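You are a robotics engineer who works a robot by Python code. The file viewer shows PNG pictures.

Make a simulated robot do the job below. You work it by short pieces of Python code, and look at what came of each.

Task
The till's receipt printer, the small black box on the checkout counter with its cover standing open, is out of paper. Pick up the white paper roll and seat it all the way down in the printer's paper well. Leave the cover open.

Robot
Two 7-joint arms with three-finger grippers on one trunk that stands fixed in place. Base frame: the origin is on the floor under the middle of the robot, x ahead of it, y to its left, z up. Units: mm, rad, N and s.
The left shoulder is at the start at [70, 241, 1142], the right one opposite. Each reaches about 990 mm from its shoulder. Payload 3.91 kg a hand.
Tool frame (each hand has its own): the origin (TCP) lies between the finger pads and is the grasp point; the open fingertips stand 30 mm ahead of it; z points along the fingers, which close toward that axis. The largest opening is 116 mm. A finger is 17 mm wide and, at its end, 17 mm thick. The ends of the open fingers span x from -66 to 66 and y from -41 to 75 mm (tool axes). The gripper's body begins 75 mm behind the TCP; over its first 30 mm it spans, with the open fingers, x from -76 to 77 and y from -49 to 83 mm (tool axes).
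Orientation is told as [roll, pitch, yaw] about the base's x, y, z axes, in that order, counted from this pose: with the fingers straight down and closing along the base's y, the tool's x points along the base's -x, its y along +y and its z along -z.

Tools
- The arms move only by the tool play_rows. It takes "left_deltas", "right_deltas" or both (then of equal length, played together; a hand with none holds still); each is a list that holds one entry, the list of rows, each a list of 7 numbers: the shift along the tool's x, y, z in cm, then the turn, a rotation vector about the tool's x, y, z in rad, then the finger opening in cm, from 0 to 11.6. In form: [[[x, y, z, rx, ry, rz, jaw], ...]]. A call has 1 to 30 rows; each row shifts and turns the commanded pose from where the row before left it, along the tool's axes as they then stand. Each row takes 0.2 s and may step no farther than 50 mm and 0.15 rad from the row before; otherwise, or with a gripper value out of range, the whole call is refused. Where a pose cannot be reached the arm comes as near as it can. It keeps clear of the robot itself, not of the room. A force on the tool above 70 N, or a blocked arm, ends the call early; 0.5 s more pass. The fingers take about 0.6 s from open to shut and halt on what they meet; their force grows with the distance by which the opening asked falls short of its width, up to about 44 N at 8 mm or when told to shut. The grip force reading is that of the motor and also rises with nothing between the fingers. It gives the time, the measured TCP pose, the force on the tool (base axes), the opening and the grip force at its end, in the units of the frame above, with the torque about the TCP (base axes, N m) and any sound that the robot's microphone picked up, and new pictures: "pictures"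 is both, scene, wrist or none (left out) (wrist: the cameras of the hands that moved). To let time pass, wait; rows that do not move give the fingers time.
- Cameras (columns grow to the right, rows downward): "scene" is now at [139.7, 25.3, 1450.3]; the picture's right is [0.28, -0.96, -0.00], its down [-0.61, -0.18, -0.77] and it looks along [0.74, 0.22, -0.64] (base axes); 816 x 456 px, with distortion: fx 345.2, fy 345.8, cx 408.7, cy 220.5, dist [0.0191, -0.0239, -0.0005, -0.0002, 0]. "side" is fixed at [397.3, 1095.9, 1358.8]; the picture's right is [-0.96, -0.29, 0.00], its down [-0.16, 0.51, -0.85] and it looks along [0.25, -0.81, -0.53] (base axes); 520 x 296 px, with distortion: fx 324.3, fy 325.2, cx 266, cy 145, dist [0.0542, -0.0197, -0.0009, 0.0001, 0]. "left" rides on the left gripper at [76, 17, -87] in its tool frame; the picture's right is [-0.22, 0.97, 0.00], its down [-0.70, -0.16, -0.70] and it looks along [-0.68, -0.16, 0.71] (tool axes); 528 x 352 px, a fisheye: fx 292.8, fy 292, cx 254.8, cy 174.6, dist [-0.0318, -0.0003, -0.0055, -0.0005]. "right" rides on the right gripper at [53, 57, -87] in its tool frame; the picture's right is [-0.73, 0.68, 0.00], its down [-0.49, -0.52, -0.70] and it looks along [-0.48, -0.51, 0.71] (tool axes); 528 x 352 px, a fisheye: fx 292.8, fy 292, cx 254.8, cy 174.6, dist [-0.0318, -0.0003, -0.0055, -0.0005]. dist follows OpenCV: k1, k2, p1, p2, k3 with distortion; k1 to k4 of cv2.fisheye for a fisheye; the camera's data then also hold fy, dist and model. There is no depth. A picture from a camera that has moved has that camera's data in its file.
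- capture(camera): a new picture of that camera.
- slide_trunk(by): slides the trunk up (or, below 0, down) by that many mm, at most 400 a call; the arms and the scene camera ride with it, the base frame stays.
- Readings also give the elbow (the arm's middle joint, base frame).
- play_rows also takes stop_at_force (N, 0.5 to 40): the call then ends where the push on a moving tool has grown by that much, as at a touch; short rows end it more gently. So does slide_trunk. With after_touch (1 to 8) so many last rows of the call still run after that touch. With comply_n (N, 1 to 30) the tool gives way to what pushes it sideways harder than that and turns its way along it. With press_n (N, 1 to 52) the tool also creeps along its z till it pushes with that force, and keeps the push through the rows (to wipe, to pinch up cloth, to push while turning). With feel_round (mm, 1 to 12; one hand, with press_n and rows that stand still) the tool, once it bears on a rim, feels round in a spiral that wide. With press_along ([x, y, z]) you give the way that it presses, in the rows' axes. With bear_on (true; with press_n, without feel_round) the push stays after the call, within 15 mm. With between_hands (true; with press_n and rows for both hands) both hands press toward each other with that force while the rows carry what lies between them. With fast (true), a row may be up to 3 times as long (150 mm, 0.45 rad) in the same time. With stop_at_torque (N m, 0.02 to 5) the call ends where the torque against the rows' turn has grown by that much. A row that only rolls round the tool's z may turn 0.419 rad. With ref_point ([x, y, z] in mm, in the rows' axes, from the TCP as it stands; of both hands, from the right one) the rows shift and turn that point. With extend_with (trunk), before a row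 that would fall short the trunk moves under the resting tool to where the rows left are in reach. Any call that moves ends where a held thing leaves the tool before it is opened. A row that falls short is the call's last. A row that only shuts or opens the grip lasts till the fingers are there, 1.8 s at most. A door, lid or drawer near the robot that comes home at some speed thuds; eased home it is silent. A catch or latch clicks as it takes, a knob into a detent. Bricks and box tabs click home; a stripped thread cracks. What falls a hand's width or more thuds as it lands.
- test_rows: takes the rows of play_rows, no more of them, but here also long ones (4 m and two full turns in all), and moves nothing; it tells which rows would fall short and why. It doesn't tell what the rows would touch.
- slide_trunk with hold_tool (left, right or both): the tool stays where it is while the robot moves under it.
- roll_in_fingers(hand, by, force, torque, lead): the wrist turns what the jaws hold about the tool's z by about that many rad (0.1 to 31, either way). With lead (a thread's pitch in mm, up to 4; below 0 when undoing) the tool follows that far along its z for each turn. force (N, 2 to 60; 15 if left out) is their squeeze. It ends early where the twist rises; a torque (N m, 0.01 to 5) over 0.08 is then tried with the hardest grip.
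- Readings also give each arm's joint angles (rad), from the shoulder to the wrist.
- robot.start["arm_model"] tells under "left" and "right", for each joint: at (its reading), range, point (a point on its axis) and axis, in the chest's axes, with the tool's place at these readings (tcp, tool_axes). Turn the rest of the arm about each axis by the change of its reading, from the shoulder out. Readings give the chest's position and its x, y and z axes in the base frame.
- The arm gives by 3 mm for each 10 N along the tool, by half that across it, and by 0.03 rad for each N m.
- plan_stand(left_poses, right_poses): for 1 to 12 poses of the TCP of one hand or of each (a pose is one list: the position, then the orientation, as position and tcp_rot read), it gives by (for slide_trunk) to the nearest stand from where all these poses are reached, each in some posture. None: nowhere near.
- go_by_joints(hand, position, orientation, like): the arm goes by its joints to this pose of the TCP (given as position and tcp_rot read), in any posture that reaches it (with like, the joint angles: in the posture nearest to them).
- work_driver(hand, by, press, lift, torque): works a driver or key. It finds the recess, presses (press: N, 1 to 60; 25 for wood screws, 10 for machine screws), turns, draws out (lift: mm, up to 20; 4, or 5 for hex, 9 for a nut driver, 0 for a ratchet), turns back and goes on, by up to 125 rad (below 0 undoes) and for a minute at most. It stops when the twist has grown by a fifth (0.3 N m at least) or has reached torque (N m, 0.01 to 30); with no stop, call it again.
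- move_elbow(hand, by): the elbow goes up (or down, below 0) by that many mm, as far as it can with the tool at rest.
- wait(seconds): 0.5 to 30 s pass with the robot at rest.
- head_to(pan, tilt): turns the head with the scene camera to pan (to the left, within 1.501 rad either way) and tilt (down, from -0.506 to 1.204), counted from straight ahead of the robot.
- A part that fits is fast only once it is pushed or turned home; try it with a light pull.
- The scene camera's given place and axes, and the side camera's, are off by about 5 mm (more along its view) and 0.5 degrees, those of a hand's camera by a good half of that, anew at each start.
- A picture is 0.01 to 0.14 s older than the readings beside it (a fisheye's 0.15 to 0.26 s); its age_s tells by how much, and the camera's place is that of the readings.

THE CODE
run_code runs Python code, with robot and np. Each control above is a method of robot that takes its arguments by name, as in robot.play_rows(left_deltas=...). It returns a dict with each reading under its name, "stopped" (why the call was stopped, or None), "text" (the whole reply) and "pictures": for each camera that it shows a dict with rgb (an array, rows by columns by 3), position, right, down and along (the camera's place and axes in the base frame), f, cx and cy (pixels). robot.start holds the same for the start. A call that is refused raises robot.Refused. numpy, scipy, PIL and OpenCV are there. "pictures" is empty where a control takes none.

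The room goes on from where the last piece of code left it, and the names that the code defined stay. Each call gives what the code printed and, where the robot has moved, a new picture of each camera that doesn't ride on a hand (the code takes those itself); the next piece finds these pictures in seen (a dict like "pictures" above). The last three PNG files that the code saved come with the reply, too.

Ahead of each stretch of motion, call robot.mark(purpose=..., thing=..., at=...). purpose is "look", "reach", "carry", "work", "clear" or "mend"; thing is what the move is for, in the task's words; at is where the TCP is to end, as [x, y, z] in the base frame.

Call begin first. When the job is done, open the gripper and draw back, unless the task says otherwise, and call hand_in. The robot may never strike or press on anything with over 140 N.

Request:
begin()

```text
The code runs in /workdir/runs/start0.
time: 0.0
left_position: [419.5, 563.9, 1104.5]
left_tcp_rot: [-0.001, 0.002, -0.001]
left_contact_force: [-0.2, -0.7, -0.3]
left_torque: [0.0, -0.03, 0.01]
left_width: 116.0
left_finger_force: 0.0
left_joint angles: [2.916, 0.103, -0.785, 1.852, 0.449, -1.246, -0.49]
left_elbow: [174.4, 302.9, 1490.6]
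right_position: [625.5, -380.4, 1024.4]
right_tcp_rot: [-0.001, 0.002, 0.0]
right_contact_force: [0.1, 0.0, 0.0]
right_torque: [0.01, 0.03, 0.04]
right_width: 115.9
right_finger_force: 0.0
right_joint angles: [2.58, 0.075, -0.267, 1.587, 0.414, -1.164, 0.0]
right_elbow: [293.4, -278.4, 1436.4]
trunk travel left (down, up): [-679.0, 161.0]
chest position: [4.2, 0.5, 1141.9]
chest axes: [[1.0, 0.0002, -0.0035], [-0.0002, 1.0, -0.0005], [0.0035, 0.0005, 1.0]]
head pan, tilt: [0.283, 0.689]
at 0 s; pictures: scene, side
```

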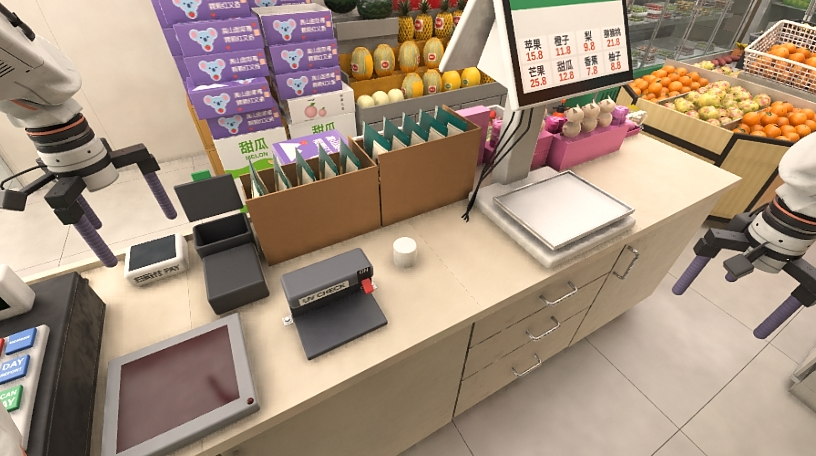

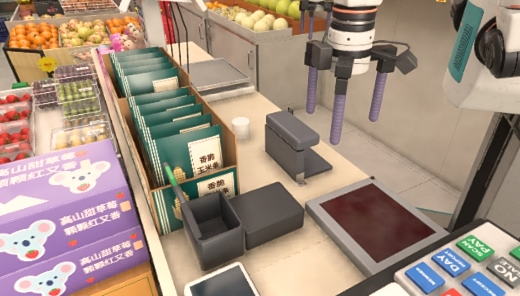

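```python
import cv2, json
from PIL import Image
S=robot.start
print(S.keys())
for k,v in S['pictures'].items():
    print(k,{a:b for a,b in v.items() if a!='rgb'})
def up(p,box,s,name):
    im=Image.fromarray(np.array(p['rgb']).astype(np.uint8)).crop(box)
    im=im.resize((im.width*s,im.height*s),Image.BICUBIC); im.save(name)
up(S['pictures']['scene'],(160,150,440,370),4,'a.png')
up(S['pictures']['side'],(150,90,350,290),5,'b.png')
L=robot.capture(camera='left')
print(L.keys()); print(L['text'])
p=L['pictures']['left']
print({a:b for a,b in p.items() if a!='rgb'})
up(p,(0,0,528,352),2,'c.png')
print(S['arm_model'])
```

```text
dict_keys(['stopped', 'text', 'time', 'left_position', 'left_tcp_rot', 'left_contact_force', 'left_torque', 'left_width', 'left_finger_force', 'left_joint angles', 'left_elbow', 'right_position', 'right_tcp_rot', 'right_contact_force', 'right_torque', 'right_width', 'right_finger_force', 'right_joint angles', 'right_elbow', 'trunk travel left (down, up)', 'chest position', 'chest axes', 'head pan, tilt', 'pictures', 'arm_model'])
scene {'position': array([ 139.7,   25.3, 1450.3]), 'right': array([ 2.792e-01, -9.602e-01, -5.000e-04]), 'down': array([-0.613 , -0.1778, -0.7698]), 'along': array([ 0.7391,  0.2152, -0.6383]), 'f': 345.2, 'cx': 408.7, 'cy': 220.5, 'fy': 345.8, 'dist': array([ 0.0191, -0.0239, -0.0005, -0.0002,  0.    ]), 'model': 'radial', 'age_s': 0.047}
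right {'position': array([ 574.8, -322.4, 1113.4]), 'right': array([ 0.7319,  0.6814, -0.0009]), 'down': array([ 0.4872, -0.5225,  0.6997]), 'along': array([ 0.4763, -0.5126, -0.7145]), 'f': 292.8, 'cx': 254.8, 'cy': 174.6, 'fy': 292.0, 'dist': array([-0.0318, -0.0003, -0.0055, -0.0005]), 'model': 'fisheye', 'age_s': 0.247}
left {'position': array([ 344.3,  580.4, 1191.9]), 'right': array([ 2.236e-01,  9.747e-01, -2.000e-04]), 'down': array([ 0.6975, -0.1598,  0.6985]), 'along': array([ 0.6808, -0.1564, -0.7155]), 'f': 292.8, 'cx': 254.8, 'cy': 174.6, 'fy': 292.0, 'dist': array([-0.0318, -0.0003, -0.0055, -0.0005]), 'model': 'fisheye', 'age_s': 0.258}
side {'position': array([ 397.3, 1095.9, 1358.8]), 'right': array([-0.957 , -0.2901,  0.    ]), 'down': array([-0.1551,  0.5116, -0.8451]), 'along': array([ 0.2452, -0.8087, -0.5346]), 'f': 324.3, 'cx': 266.0, 'cy': 145.0, 'fy': 325.2, 'dist': array([ 0.0542, -0.0197, -0.0009,  0.0001,  0.    ]), 'model': 'radial', 'age_s': 0.038}
dict_keys(['stopped', 'text', 'taken', 'pictures'])
taken
{'position': array([ 344.3,  580.4, 1191.9]), 'right': array([ 2.236e-01,  9.747e-01, -2.000e-04]), 'down': array([ 0.6975, -0.1598,  0.6985]), 'along': array([ 0.6808, -0.1564, -0.7155]), 'f': 292.8, 'cx': 254.8, 'cy': 174.6, 'fy': 292.0, 'dist': array([-0.0318, -0.0003, -0.0055, -0.0005]), 'model': 'fisheye', 'age_s': 0.258}
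{'left': {'at': [2.91627, 0.10228, -0.7847, 1.8511, 0.44768, -1.24617, -0.49114], 'range': [[-1.15192, 2.96706], [-0.40143, 2.56563], [-2.56563, 2.56563], [0.03491, 2.51327], [-2.86234, 2.86234], [-2.86234, 2.86234], [-3.00197, 3.00197]], 'point': [[66.0, 164.5, 0.7], [66.0, 240.4, 0.7], [90.3, 251.7, 108.5], [169.0, 300.9, 352.6], [255.2, 391.2, 320.3], [410.9, 562.9, 191.7], [411.3, 562.9, 136.7]], 'axis': [[0.0, -1.0, -0.0005], [-0.9755, -0.0001, 0.2201], [-0.2189, -0.1016, -0.9704], [-0.7052, 0.7038, 0.0854], [-0.5875, -0.6476, 0.4853], [0.4054, -0.7638, 0.5022], [-0.0062, -0.0006, 1.0]], 'slides': [False, False, False, False, False, False, False], 'tcp': [412.3, 563.0, -33.3], 'tool_axes': [[-1.0, -0.0001, -0.0062], [-0.0001, 1.0, 0.0006], [0.0062, 0.0006, -1.0]]}, 'right': {'at': [2.58012, 0.07575, -0.26756, 1.58738, 0.41312, -1.16413, -0.0007], 'range': [[-1.15192, 2.96706], [-0.40143, 2.56563], [-2.56563, 2.56563], [0.03491, 2.51327], [-2.86234, 2.86234], [-2.86234, 2.86234], [-3.00197, 3.00197]], 'point': [[66.0, -165.6, 0.5], [66.0, -241.5, 0.5], [124.6, -250.0, 94.4], [287.7, -278.2, 296.4], [404.9, -313.6, 256.1], [616.7, -383.0, 112.5], [617.0, -383.0, 57.5]], 'axis': [[0.0, -1.0, -0.0005], [0.8484, 0.0003, -0.5294], [0.5279, -0.076, 0.8459], [0.2629, 0.9617, -0.0776], [0.7988, -0.262, -0.5416], [0.0029, -0.8658, -0.5004], [0.0066, 0.0002, -1.0]], 'slides': [False, False, False, False, False, False, False], 'tcp': [618.2, -383.0, -112.5], 'tool_axes': [[-1.0, -0.0002, -0.0066], [-0.0002, 1.0, 0.0002], [0.0066, 0.0002, -1.0]]}}
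at 0 s; pictures: a.png, b.png, c.png
```

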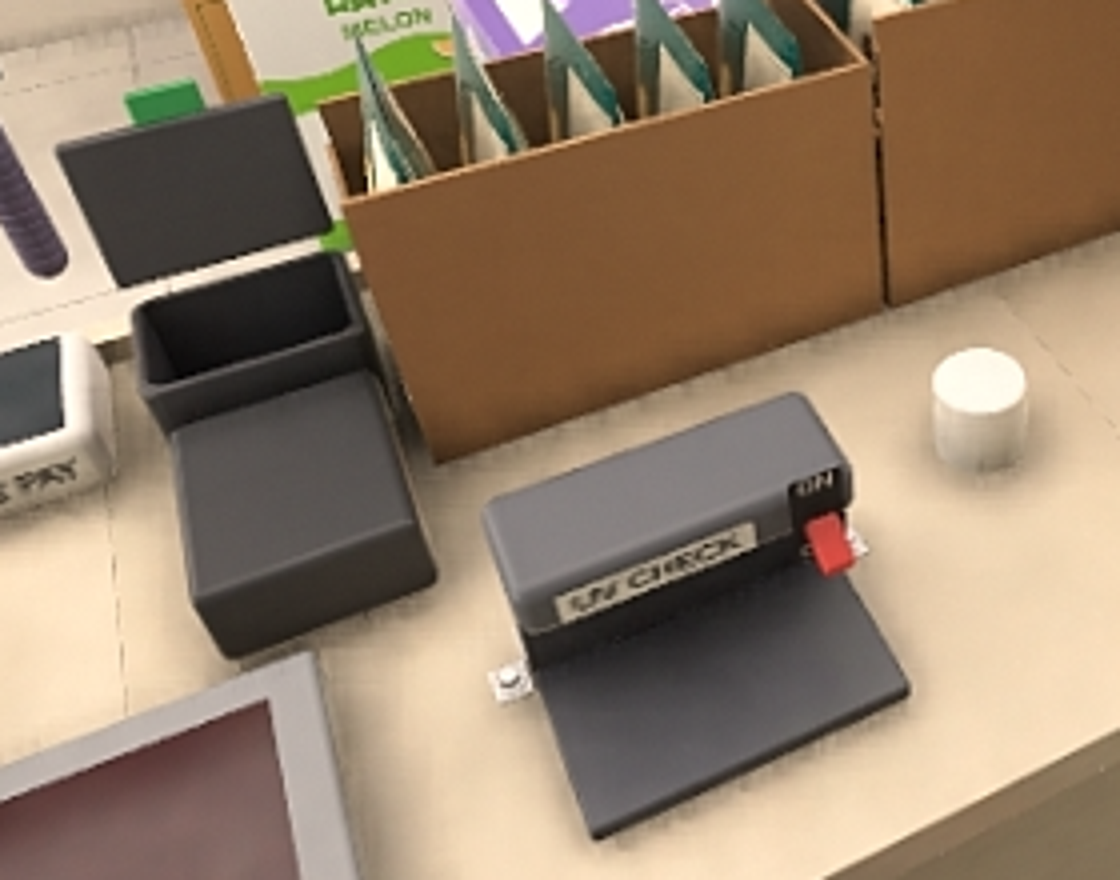

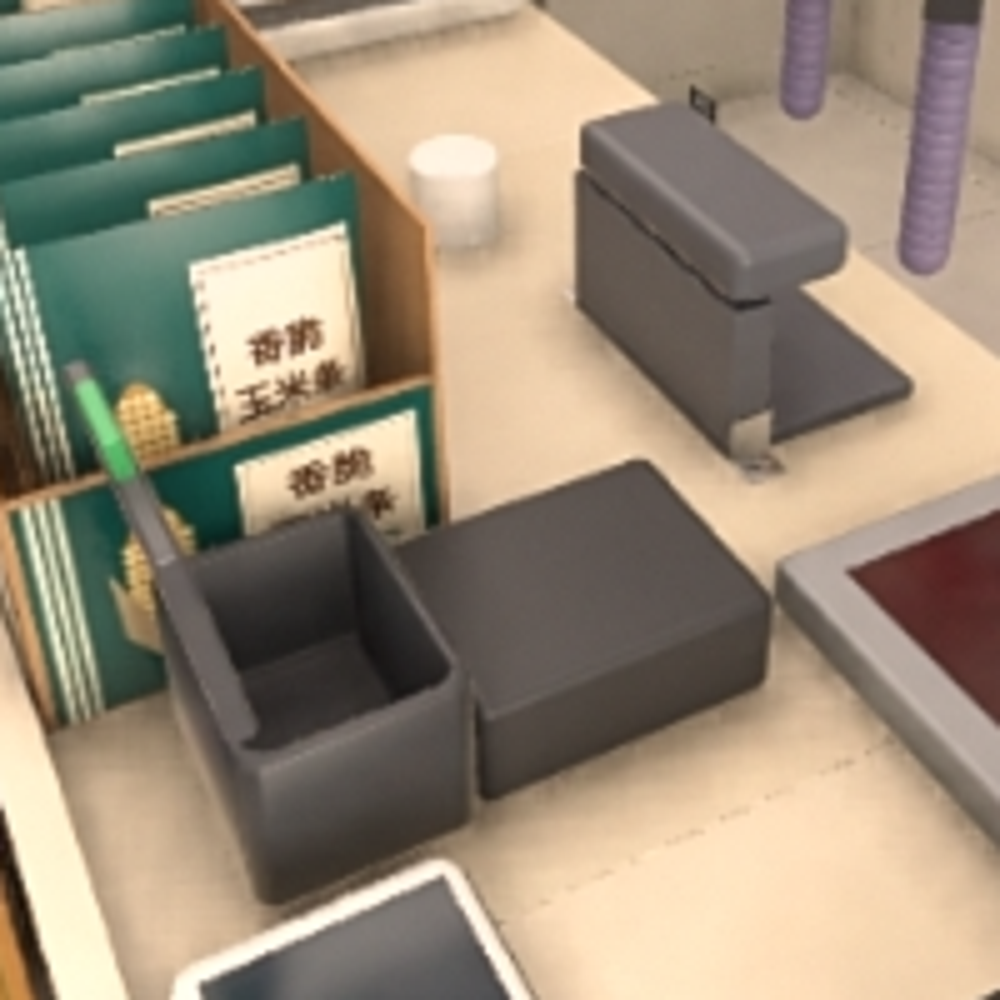

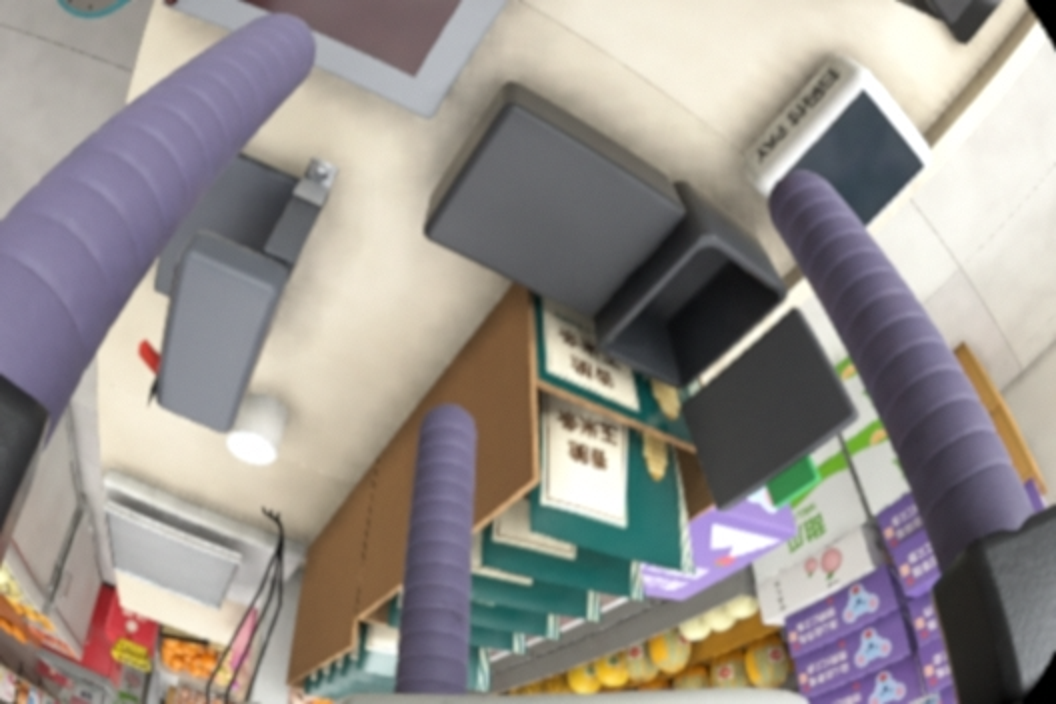

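```python
from scipy.spatial.transform import Rotation as Rot
from PIL import ImageDraw
def KD(p): return np.array([[p['f'],0,p['cx']],[0,p['fy'],p['cy']],[0,0,1.]]), np.array(p['dist'],float)
def Rc(p): return np.array([p['right'],p['down'],p['along']],float)
def ray(p,uv):
    K,D=KD(p); a=np.array([[uv]],float)
    n=(cv2.fisheye.undistortPoints(a,K,D) if p['model']=='fisheye' else cv2.undistortPoints(a,K,D))[0,0]
    d=Rc(p).T@np.array([n[0],n[1],1]); return np.array(p['position'],float), d/np.linalg.norm(d)
def proj(p,X):
    X=np.atleast_2d(np.array(X,float)); c=(X-p['position'])@Rc(p).T; K,D=KD(p)
    if p['model']=='fisheye': return cv2.fisheye.projectPoints(c[None],np.zeros(3),np.zeros(3),K,D)[0].reshape(-1,2)
    return cv2.projectPoints(c,np.zeros(3),np.zeros(3),K,D)[0].reshape(-1,2)
def tri(*obs):
    A=np.zeros((3,3));b=np.zeros(3);rs=[ray(p,uv) for p,uv in obs]
    for o,d in rs:
        M=np.eye(3)-np.outer(d,d);A+=M;b+=M@o
    X=np.linalg.solve(A,b)
    return X.round(1),[round(float(np.linalg.norm(np.cross(X-o,d))),1) for o,d in rs]
def onz(p,uv,z):
    o,d=ray(p,uv); return (o+d*(z-o[2])/d[2]).round(1)
def zoom(p,box,s,name,pts=None,lines=None,gain=1.0,gamma=1.0,grid=10):
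    a=np.array(p['rgb']).astype(float)/255
    a=np.clip(gain*a**gamma,0,1)
    im=Image.fromarray((a*255).astype(np.uint8)).crop(box)
    im=im.resize((im.width*s,im.height*s),Image.BICUBIC); d=ImageDraw.Draw(im)
    f=lambda u,v:((u-box[0]+.5)*s,(v-box[1]+.5)*s)
    if grid:
        for u in range(-(-box[0]//grid)*grid,box[2],grid):
            x=f(u,0)[0]; d.line([x,0,x,8],fill='red'); d.text((x+2,8),str(u),fill='red')
            for v in range(-(-box[1]//grid)*grid,box[3],grid):
                y=f(u,v)[1]; d.ellipse([x-1,y-1,x+1,y+1],fill='cyan')
        for v in range(-(-box[1]//grid)*grid,box[3],grid):
            y=f(0,v)[1]; d.line([0,y,8,y],fill='red'); d.text((10,y-4),str(v),fill='red')
    if pts is not None:
        for q in proj(p,pts):
            x,y=f(*q); d.ellipse([x-2,y-2,x+2,y+2],fill='red')
    for l in (lines or []):
        d.line([f(*q) for q in proj(p,l)],fill=(255,0,0),width=1)
    im.save(name)
sc,sd,lf=S['pictures']['scene'],S['pictures']['side'],S['pictures']['left']
zoom(sc,(165,160,285,320),7,'a.png',gamma=.6)
zoom(sd,(155,155,315,280),7,'b.png',gamma=.6)
zoom(lf,(205,35,440,265),5,'c.png',gamma=.6)
```

```text
at 0 s; pictures: a.png, b.png, c.png
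```

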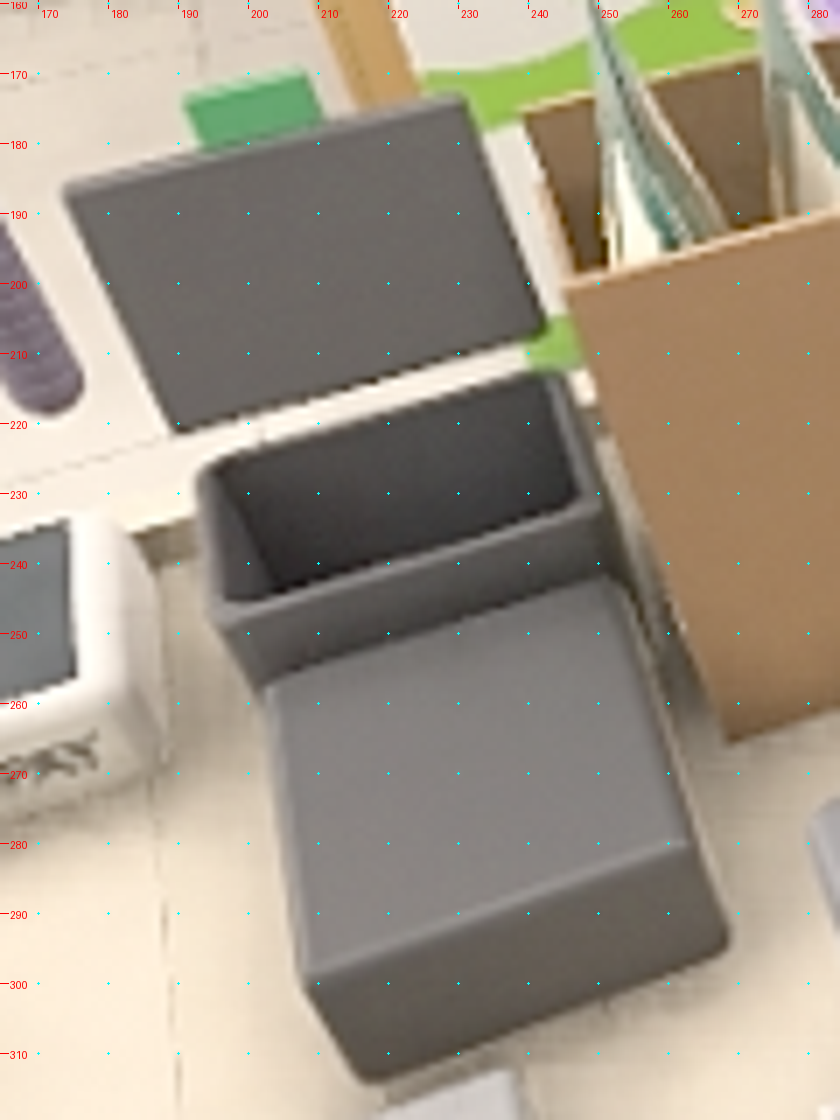

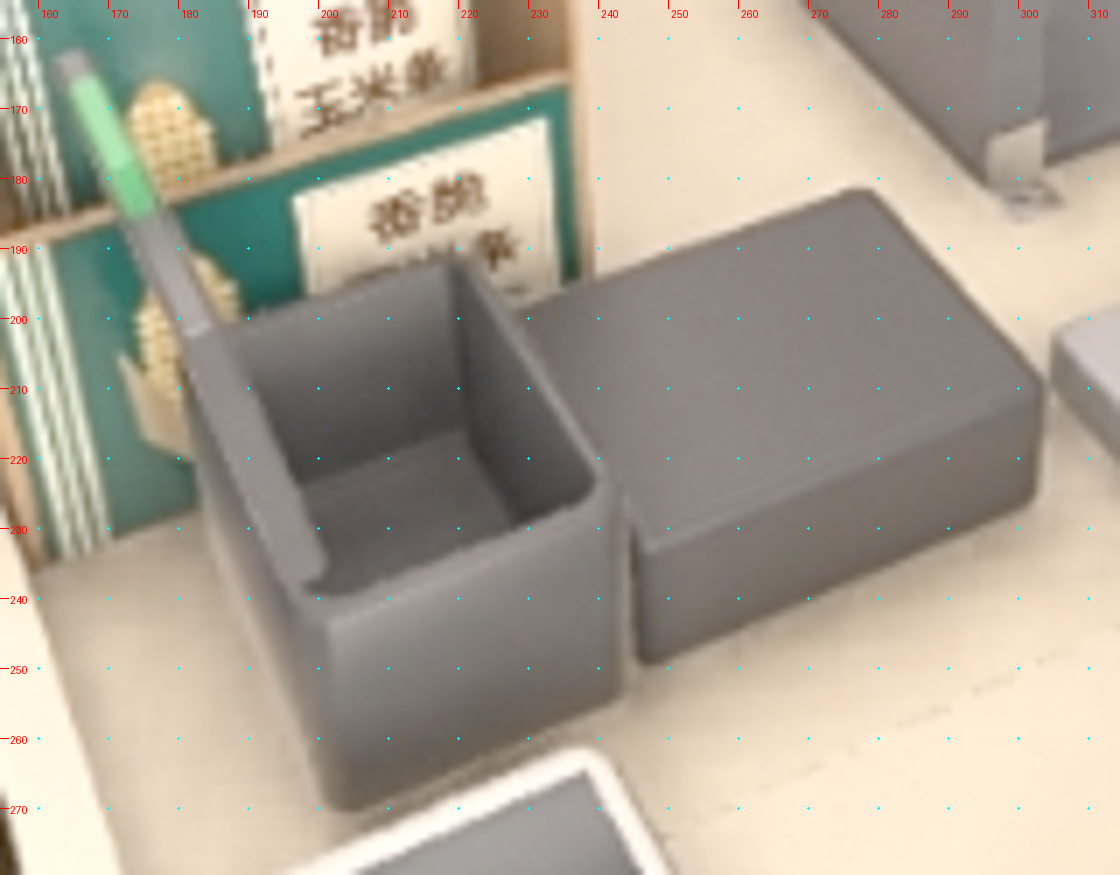

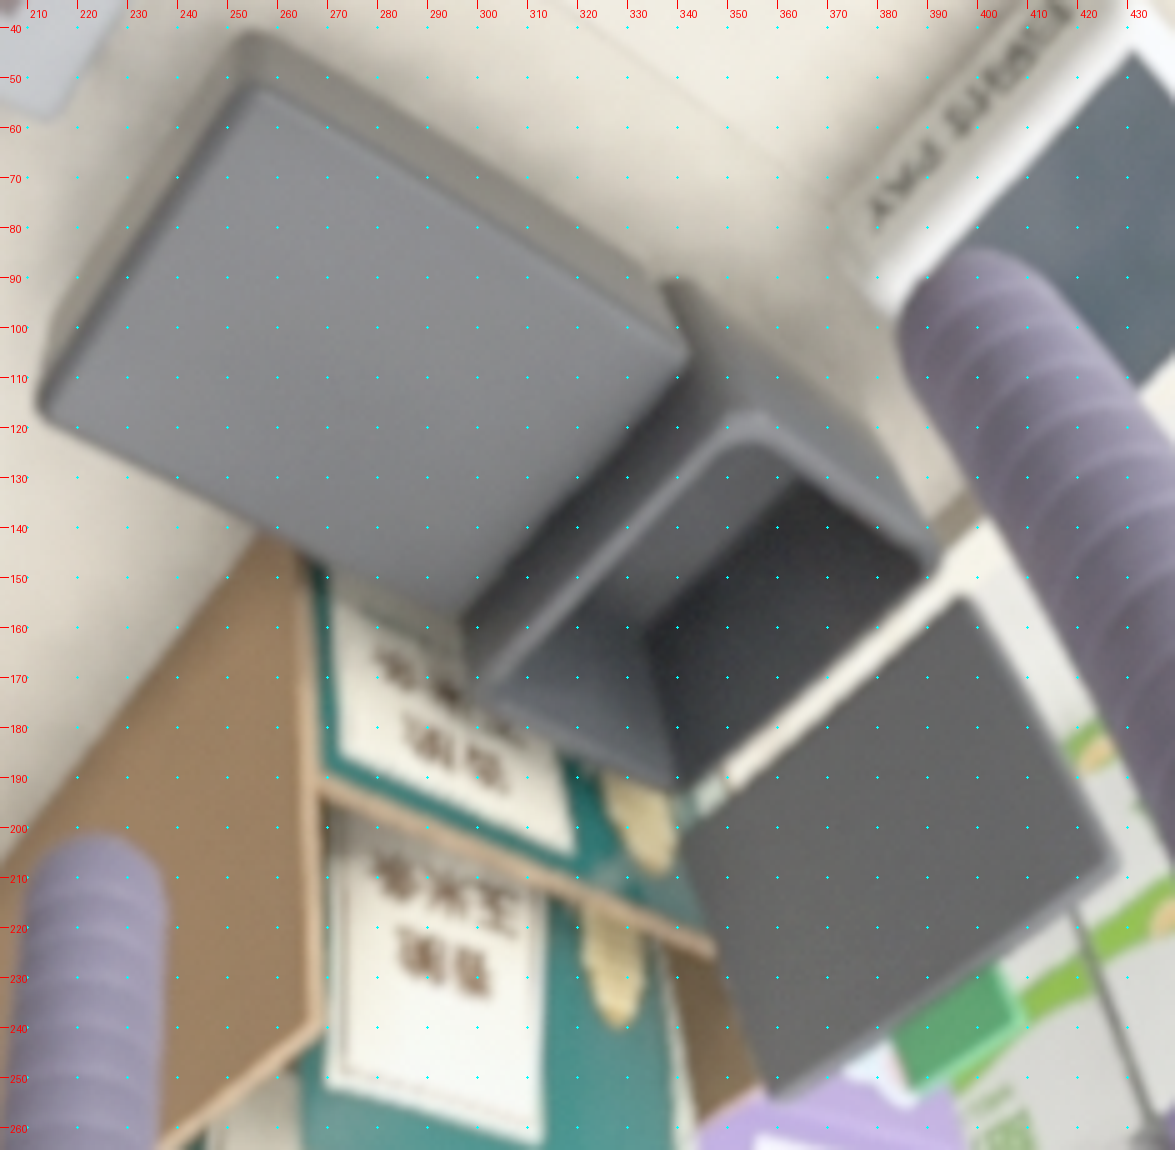

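```python
print('well near-left',tri((sc,(195.5,247)),(sd,(241.5,223.5)),(lf,(354.5,117.5))))
print('well near-right',tri((sc,(249.5,232)),(sd,(220.5,190.5)),(lf,(300,174))))
print('well far-left',tri((sc,(193,226.5)),(sd,(200.5,243)),(lf,(392.5,148))))
print('well far-right',tri((sc,(244,212)),(lf,(341,194))))
print('floor far-right',tri((sc,(244,212)),(lf,(341,194))))
print('body near-left top',tri((sc,(208,299.5)),(sd,(303,209)),(lf,(255,50.5))))
print('body near-right top',tri((sc,(263.5,280)),(sd,(278,181)),(lf,(212,117))))
print('body near-left bot',tri((sc,(216.5,315)),(sd,(302.5,226)),(lf,(254,40))))
print('body far-left top',tri((sc,(202,258)),(sd,(247,233)),(lf,(343,106))))
print('cover top left',tri((sc,(173.5,186.5)),(sd,(183,202)),(lf,(429,208))))
print('cover top right',tri((sc,(231,173)),(sd,(164,162)),(lf,(359,256))))
print('cover bot left',tri((sc,(189.5,221.5)),(sd,(201,237)),(lf,(397.5,153))))
print('carton near-left top',tri((sc,(245.5,200)),(sd,(235.5,135)),(lf,(268,240))))
print('carton near-left bot',tri((sc,(268.5,265.5)),(lf,(263,134))))
zoom(sc,(380,225,430,280),16,'a.png',grid=5)
zoom(sd,(220,105,265,150),16,'b.png',grid=5)
zoom(lf,(100,185,160,245),14,'c.png',grid=5)
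```

```text
well near-left (array([570.2, 668. , 881.4]), [6.9, 7.7, 5.3])
well near-right (array([654.6, 583.5, 879.2]), [6.6, 5.2, 5.0])
well far-left (array([631.7, 730.6, 879.1]), [7.3, 3.9, 6.6])
well far-right (array([704. , 638.8, 889.2]), [1.0, 1.0])
floor far-right (array([704. , 638.8, 889.2]), [1.0, 1.0])
body near-left top (array([466.3, 558.3, 852.2]), [6.4, 7.7, 5.7])
body near-right top (array([546.4, 478.6, 852. ]), [6.0, 6.6, 5.4])
body near-left bot (array([465.8, 557.2, 800. ]), [7.5, 6.5, 6.0])
body far-left top (array([565.3, 659.7, 851.3]), [6.5, 4.6, 5.1])
cover top left (array([643.9, 746.1, 989.8]), [5.9, 3.2, 4.9])
cover top right (array([733.6, 654.9, 990.3]), [6.8, 5.0, 6.4])
cover bot left (array([628.7, 731.4, 896.4]), [6.1, 3.6, 5.7])
carton near-left top (array([ 631.2,  535.5, 1002.8]), [5.4, 4.7, 5.3])
carton near-left bot (array([617.4, 530.7, 810. ]), [3.0, 3.0])
at 0 s; pictures: a.png, b.png, c.png
```

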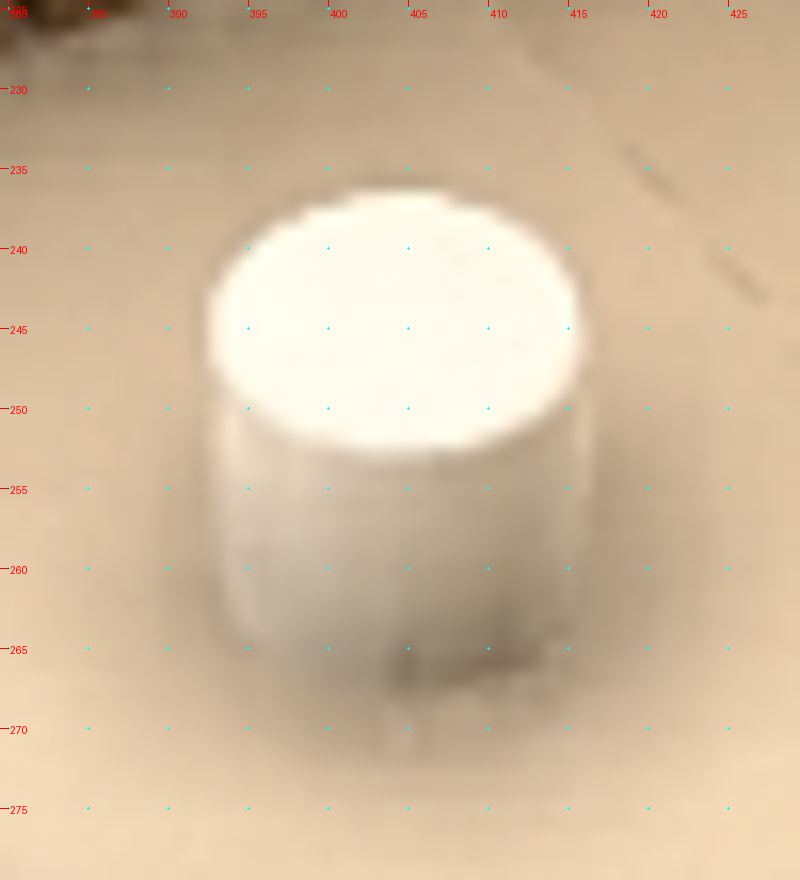

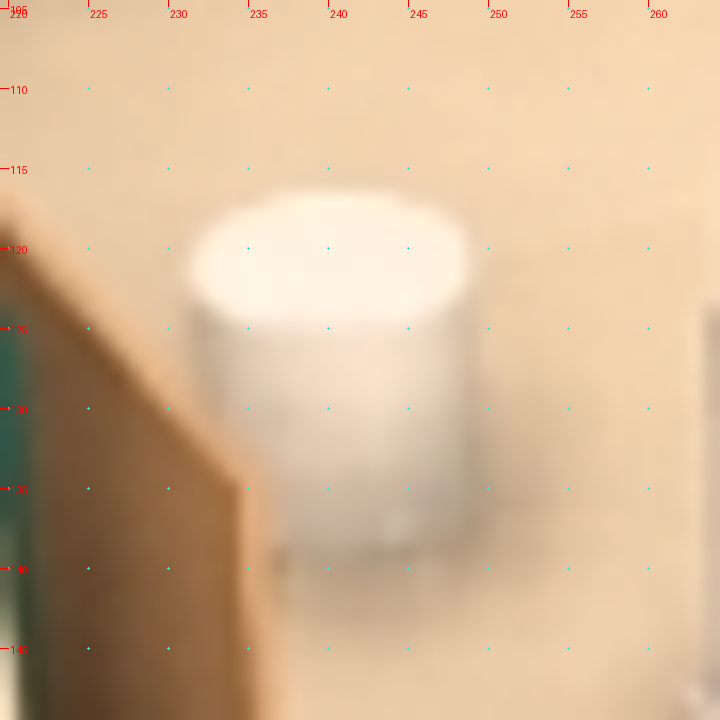

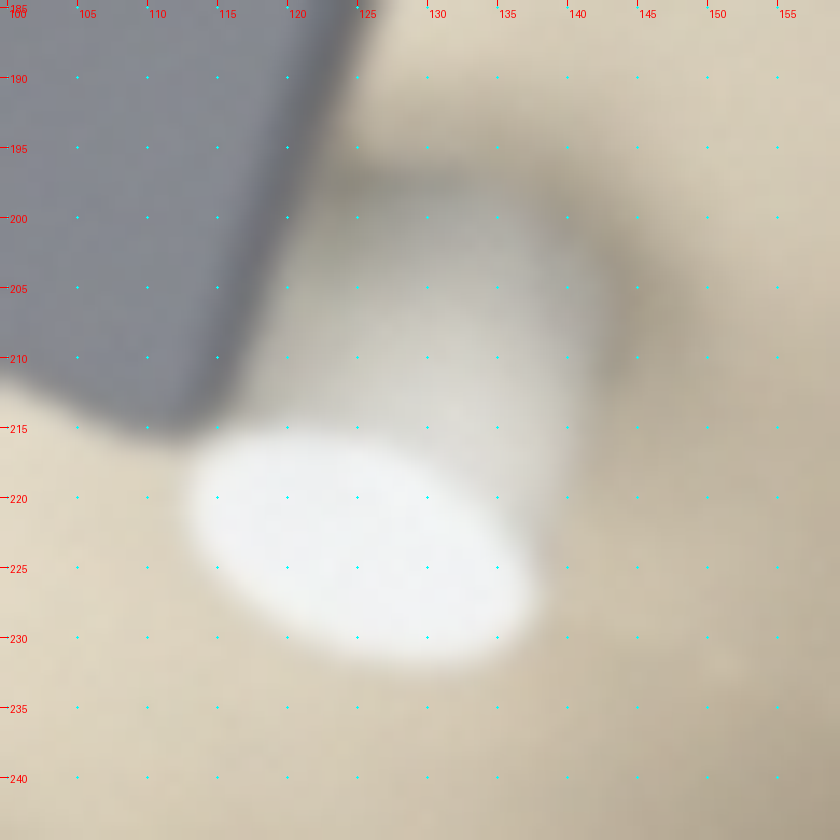

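```python
from scipy.optimize import least_squares
obs={
'wNL':dict(sc=(195.5,247),sd=(241.5,223.5),lf=(354.5,117.5)),
'wNR':dict(sc=(249.5,232),sd=(220.5,190.5),lf=(300,174)),
'wFL':dict(sc=(193,226.5),sd=(200.5,243),lf=(392.5,148)),
'wFR':dict(sc=(244,212),lf=(341,194)),
'bNL':dict(sc=(208,299.5),sd=(303,209),lf=(255,50.5)),
'bNR':dict(sc=(263.5,280),sd=(278,181),lf=(212,117)),
'bNLb':dict(sc=(216.5,315),sd=(302.5,226),lf=(254,40)),
'bFL':dict(sc=(202,258),sd=(247,233),lf=(343,106)),
'cTL':dict(sc=(173.5,186.5),sd=(183,202),lf=(429,208)),
'cTR':dict(sc=(231,173),sd=(164,162),lf=(359,256)),
'cBL':dict(sc=(189.5,221.5),sd=(201,237),lf=(397.5,153)),
'cart':dict(sc=(245.5,200),sd=(235.5,135),lf=(268,240)),
'roll':dict(sc=(404.2,244.5),sd=(240.1,120.7),lf=(125.3,223.6)),
'tabFR':dict(sc=(238,312.7),sd=(305,202.5),lf=(214.5,59.5)),
'scrFR':dict(sc=(227,324.5),sd=(319,204),lf=(207.5,37.5)),
'uvbolt':dict(sc=(287,319.3),sd=(301.5,182.5),lf=(160,86)),
'payscr':dict(sc=(174.5,233.7),sd=(238,264.5)),
}
del obs['payscr']
cams=dict(sc=sc,sd=sd,lf=lf)
def adj(p,d):
    q=dict(p); R=Rot.from_rotvec(d[3:]).as_matrix()
    q['position']=np.array(p['position'])+d[:3]
    for k in('right','down','along'): q[k]=R@np.array(p[k])
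    return q
names=list(obs)
X0=np.array([tri(*[(cams[c],uv) for c,uv in obs[n].items()])[0] for n in names])
def res(x):
    r=[];cs={}
    for i,c in enumerate(cams):
        d=x[6*i:6*i+6]; cs[c]=adj(cams[c],d); s=.6 if c=='lf' else 1
        r+=list(d[:3]/(4*s))+list(d[3:]/(.007*s))
    X=x[18:].reshape(-1,3)
    for n,P in zip(names,X):
        for c,uv in obs[n].items(): r+=list((proj(cs[c],P)[0]-uv)/.8)
    return np.array(r)
o=least_squares(res,np.r_[np.zeros(18),X0.ravel()],x_scale='jac')
print(o.x[:18].reshape(3,6).round(4),o.cost)
P=dict(zip(names,o.x[18:].reshape(-1,3)))
for n in names: print(n,P[n].round(1))
sc2,sd2,lf2=[adj(cams[c],o.x[6*i:6*i+6]) for i,c in enumerate(cams)]
zt=P['roll'][2]
print('dia',np.linalg.norm(onz(sc2,(392.6,244.7),zt)-onz(sc2,(415.8,244.5),zt)),np.linalg.norm(onz(sc2,(404.2,236.2),zt)-onz(sc2,(404.2,252.8),zt)),np.linalg.norm(onz(sd2,(231.4,121),zt)-onz(sd2,(248.8,120.5),zt)))
def circ(c,r,z): t=np.linspace(0,2*np.pi,50); return np.c_[c[0]+r*np.cos(t),c[1]+r*np.sin(t),np.full(50,z)]
ls=[circ(P['roll'],28.5,zt),circ(P['roll'],28.5,zt-57)]
zoom(sc2,(380,225,430,280),12,'a.png',grid=5,lines=ls)
zoom(sd2,(220,105,265,150),12,'b.png',grid=5,lines=ls)
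zoom(lf2,(100,185,160,245),12,'c.png',grid=5,lines=ls)
```

```text
[[ 9.4140e-01 -1.7736e+00  9.1440e-01 -6.1000e-03 -5.2000e-03 -2.5000e-03]
 [-2.3704e+00 -2.1351e+00  1.0443e+00 -1.3000e-03  2.6000e-03 -5.1000e-03]
 [ 5.1450e-01  1.4071e+00 -7.0520e-01  1.7000e-03  1.0000e-03  6.0000e-04]] 14.803613943330102
wNL [568.9 664.6 881.3]
wNR [654.1 580.2 879.7]
wFL [631.5 726.5 879.3]
wFR [719.  643.5 877.5]
bNL [465.2 555.2 851.8]
bNR [545.8 475.4 851.6]
bNLb [465.5 554.  800.1]
bFL [564.9 656.3 851.8]
cTL [643.  741.9 990.3]
cTR [733.  650.8 990.5]
cBL [628.  727.3 896.5]
cart [ 630.6  532.3 1003.4]
roll [747.  205.6 852.5]
tabFR [473.2 497.6 821. ]
scrFR [439.4 498.3 824.7]
uvbolt [498.8 399.2 800.6]
dia 58.324780325347106 60.553777751681196 57.432133862498915
at 0 s; pictures: a.png, b.png, c.png
```

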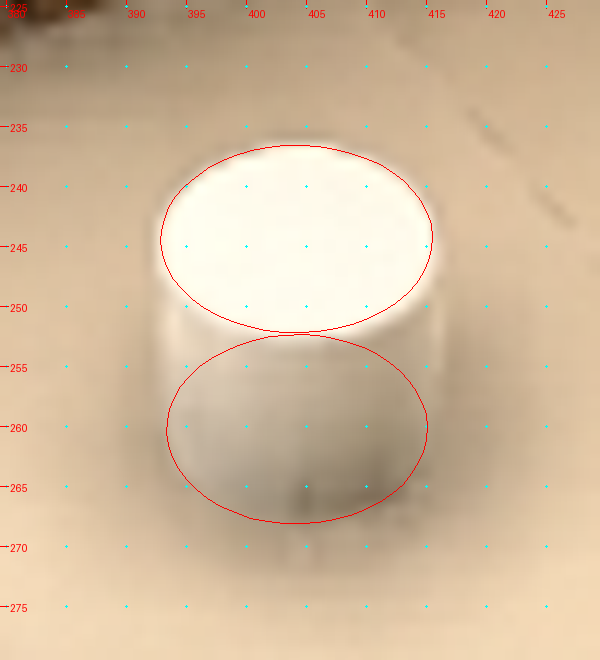

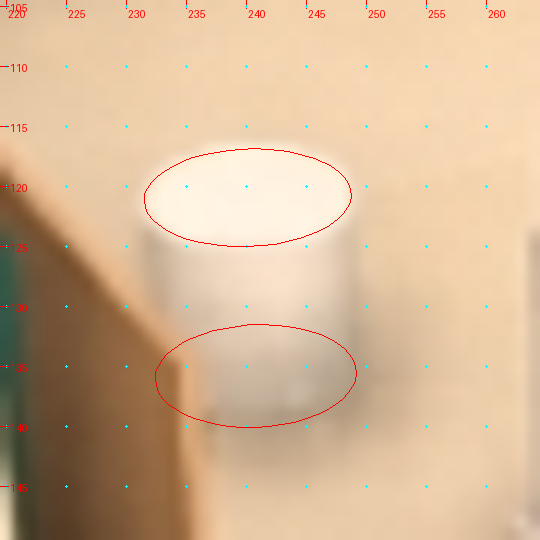

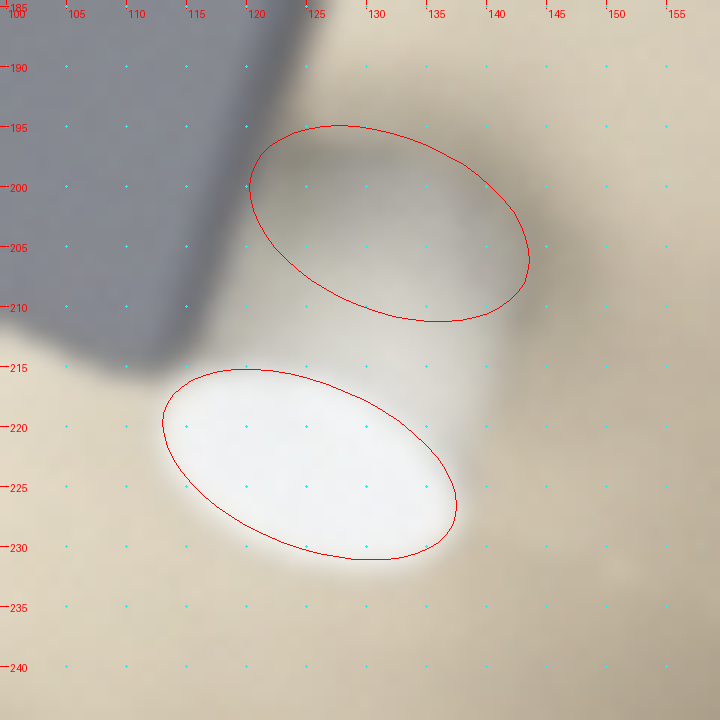

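```python
C=np.mean([P[k] for k in('wNL','wNR','wFL','wFR')],0)
u=(P['wNR']-P['wNL'])+(P['wFR']-P['wFL'])+(P['bNR']-P['bNL'])+(P['cTR']-P['cTL']);u[2]=0;u/=np.linalg.norm(u)
v=(P['wFL']-P['wNL'])+(P['wFR']-P['wNR'])+(P['bFL']-P['bNL']);v[2]=0;v/=np.linalg.norm(v)
print(C,np.degrees(np.arctan2(u[1],u[0])),np.degrees(np.arctan2(v[1],v[0])))
a=np.radians(45);v=np.array([np.cos(a),np.sin(a),0]);u=np.array([np.sin(a),-np.cos(a),0])
def W(a,b,z): return np.array([C[0],C[1],0])+a*u+b*v+np.array([0,0,z])
def toW(X): X=np.array(X); return np.array([(X-C)@u,(X-C)@v,X[2]]).round(1)
for n in names: print(n,toW(P[n]))
def seg(A,B): return np.linspace(A,B,12)
def rect(a,b,z):
    c=[W(-a,-b,z),W(a,-b,z),W(a,b,z),W(-a,b,z),W(-a,-b,z)]
    return np.vstack([seg(c[i],c[i+1]) for i in range(4)])
for z in (800,805,810,815,820,825,830): print(z,toW(onz(sd2,(221,216),z)),toW(onz(lf2,(333,161),z)))
print('UV top right far',tri((sc2,(361,248)),(sd2,(266,115)),(lf2,(114,216))))
print('UV top left far',tri((sc2,(280.5,276)),(sd2,(299,141)),(lf2,(145,133))))
print('packet 1 near top',tri((sd2,(221,125)),(sc2,(262,196))))
print('packet 1 far top',tri((sd2,(155,139.5)),(sc2,(249.5,158)),(lf2,(341,285))))
ls=[rect(60,44,880),rect(56,40,880),rect(56,40,812)]
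zoom(sd2,(155,155,315,280),7,'b.png',gamma=.6,lines=ls,grid=0)
zoom(lf2,(285,90,420,220),8,'c.png',gamma=.6,lines=ls,grid=0)
im=Image.new('RGB',(1400,750))
im.paste(Image.fromarray(np.array(sc['rgb']).astype(np.uint8)).crop((0,90,190,275)).resize((760,740),Image.BICUBIC),(0,0))
im.paste(Image.fromarray(np.array(sd['rgb']).astype(np.uint8)).crop((295,0,423,150)).resize((640,750),Image.BICUBIC),(760,0))
im.save('a.png')
```

```text
[643.3670459  653.67315069 879.45964693] -44.57066371904511 44.8782464863393
wNL [-60.4 -44.9 881.3]
wNR [ 59.5 -44.4 879.7]
wFL [-59.9  43.1 879.3]
wFR [ 60.7  46.3 877.5]
bNL [ -56.4 -195.6  851.8]
bNR [  57.1 -195.   851.6]
bNLb [ -55.2 -196.2  800.1]
bFL [-57.3 -53.6 851.8]
cTL [-62.7  62.1 990.3]
cTR [ 65.4  61.3 990.5]
cBL [-63.   41.2 896.5]
cart [  76.8  -94.8 1003.4]
roll [ 390.1 -243.6  852.5]
tabFR [  -9.9 -230.7  821. ]
scrFR [ -34.3 -254.1  824.7]
uvbolt [  77.7 -282.1  800.6]
800 [ 63.1 -41.5 800. ] [ 56.6  43.9 800. ]
805 [ 58.2 -39.9 805. ] [ 53.7  39.9 805. ]
810 [ 53.3 -38.3 810. ] [ 51.  36. 810.]
815 [ 48.4 -36.7 815. ] [ 48.2  32.1 815. ]
820 [ 43.5 -35.1 820. ] [ 45.5  28.3 820. ]
825 [ 38.6 -33.6 825. ] [ 42.7  24.4 825. ]
830 [ 33.7 -32.  830. ] [ 39.9  20.4 830. ]
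UV top right far (array([639.2, 272.9, 922.5]), [1.3, 1.3, 2.2])
UV top left far (array([513.4, 399.4, 921.1]), [5.5, 7.7, 11.4])
packet 1 near top (array([ 666.3,  511.8, 1003.3]), [8.6, 8.6])
packet 1 far top (array([ 770.2,  618.4, 1016.6]), [0.9, 1.2, 1.3])
at 0 s; pictures: b.png, c.png, a.png
```

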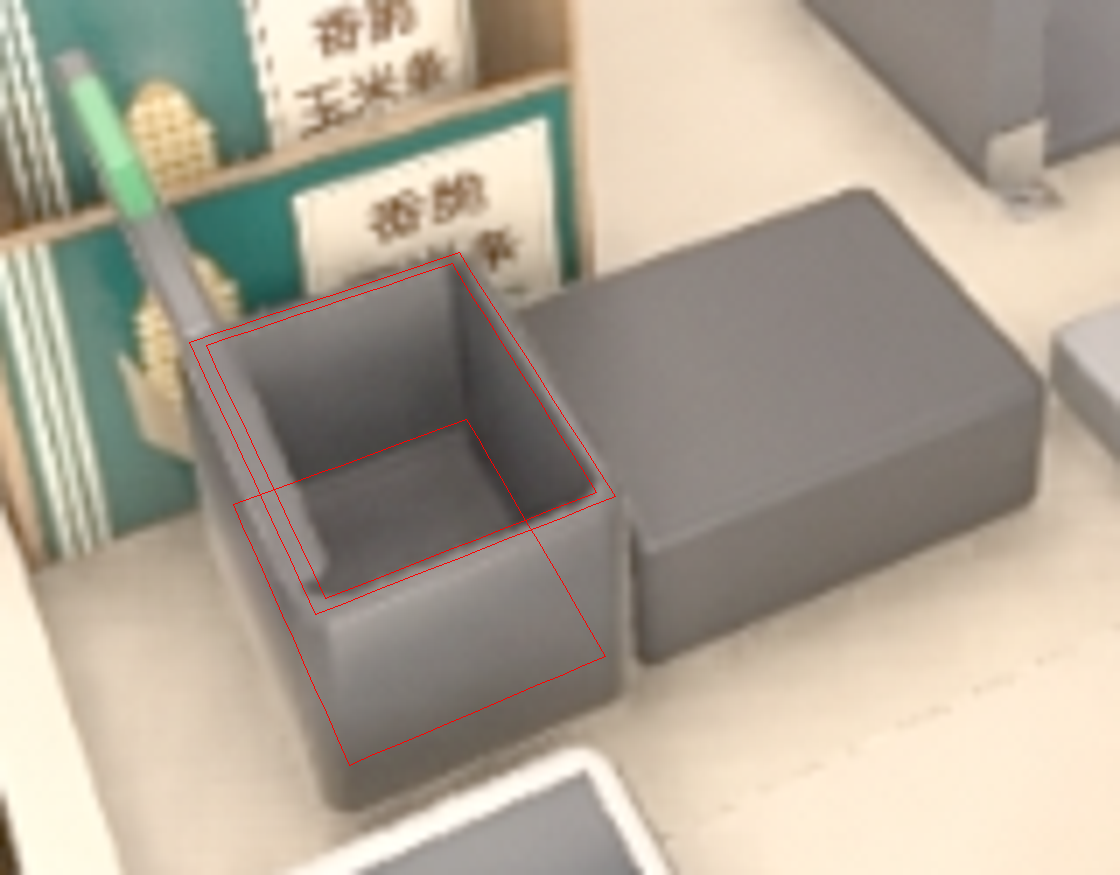

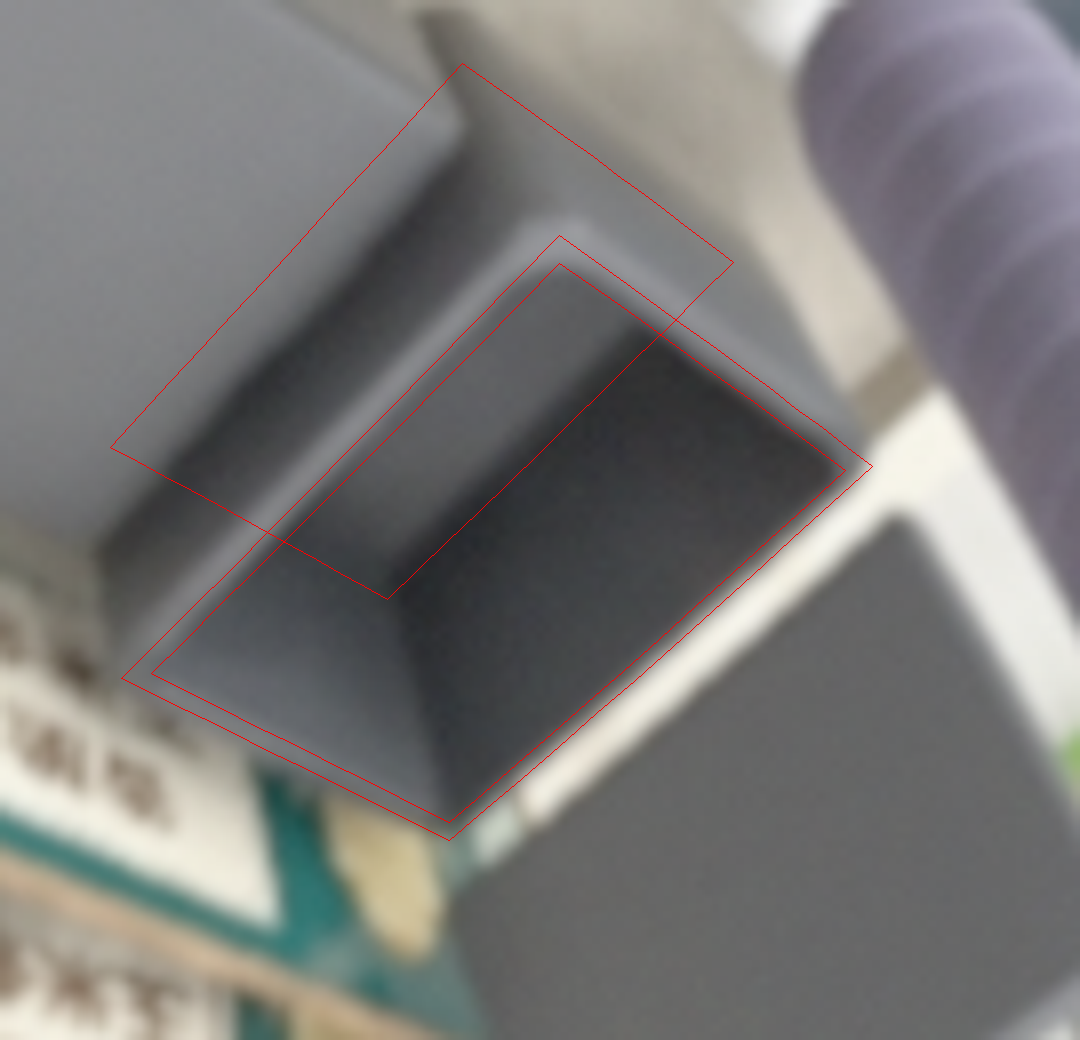

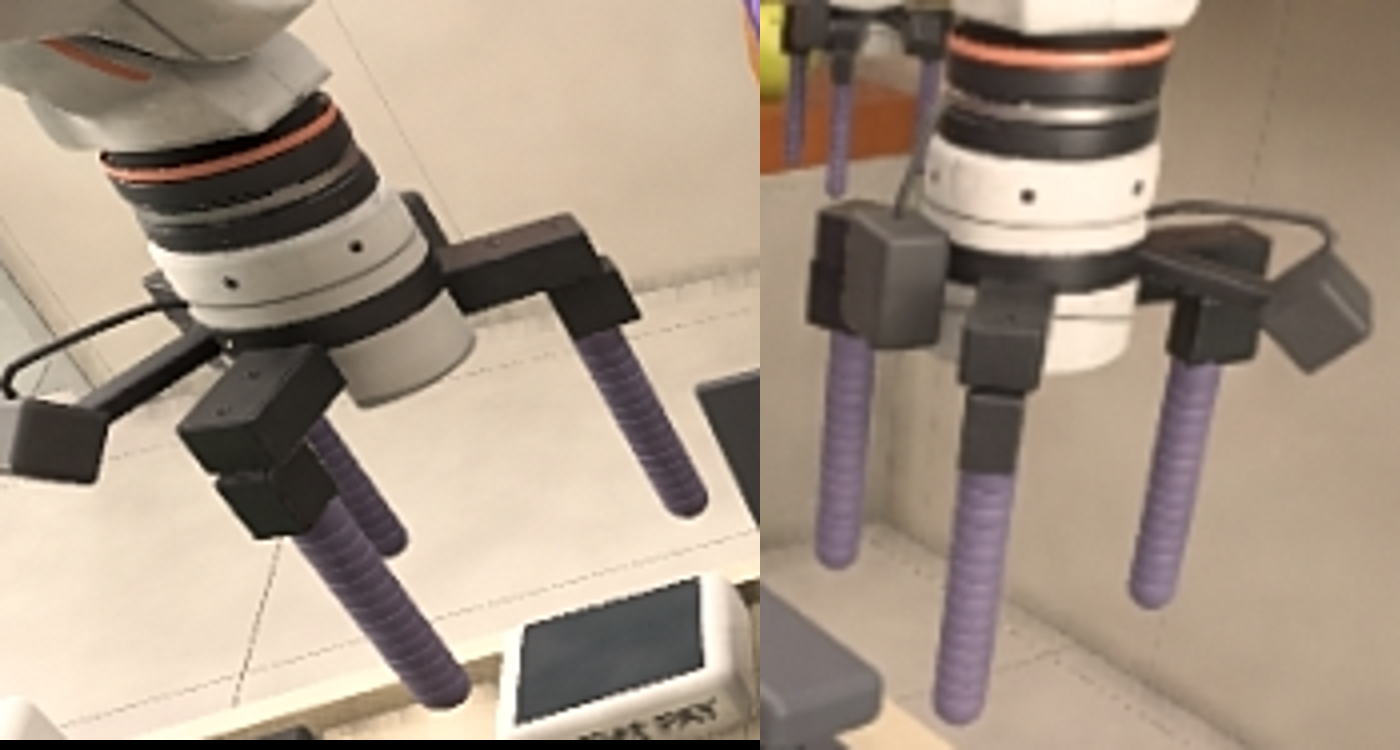

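```python
R0=np.diag([-1.,1,-1])
def Rt(rpy): return Rot.from_euler('xyz',rpy).as_matrix()@R0
def pose(r): return np.array(r['left_position'],float),Rt(r['left_tcp_rot'])
p0,Rr=pose(S)
def T(X,p=p0,R=Rr): return np.array(X)@R.T+p
def fingers(w,p,R,zs=(21.5,-50)):
    ls=[]
    for an in (90,210,330):
        c=(w/2+8.5)*np.array([np.cos(np.radians(an)),np.sin(np.radians(an))])
        for z in zs: ls.append(T(circ(c,8.5,z),p,R))
        ls.append(T(seg(np.r_[c,30],np.r_[c,-75]),p,R))
    return ls
ls=fingers(116,p0,Rr)+[T(circ((0,0),30,-75)),T(circ((0,0),37,-120))]
zoom(sd2,(295,0,425,150),7,'a.png',lines=ls,gamma=.7)
zoom(sc2,(0,100,190,275),6,'b.png',lines=ls,gamma=.7)
zoom(lf2,(0,0,528,352),2,'c.png',lines=fingers(116,p0,Rr,(21.5,-10)),grid=0)
print(robot.plan_stand(left_poses=[[747,206,860,0,0,y] for y in(0,-.785,1.31)]+[[640,650,870,0,0,y] for y in(-.785,.26,1.31)])['text'])
```

```text
by: 0.0
at 0 s; pictures: scene, side, a.png, b.png, c.png
```

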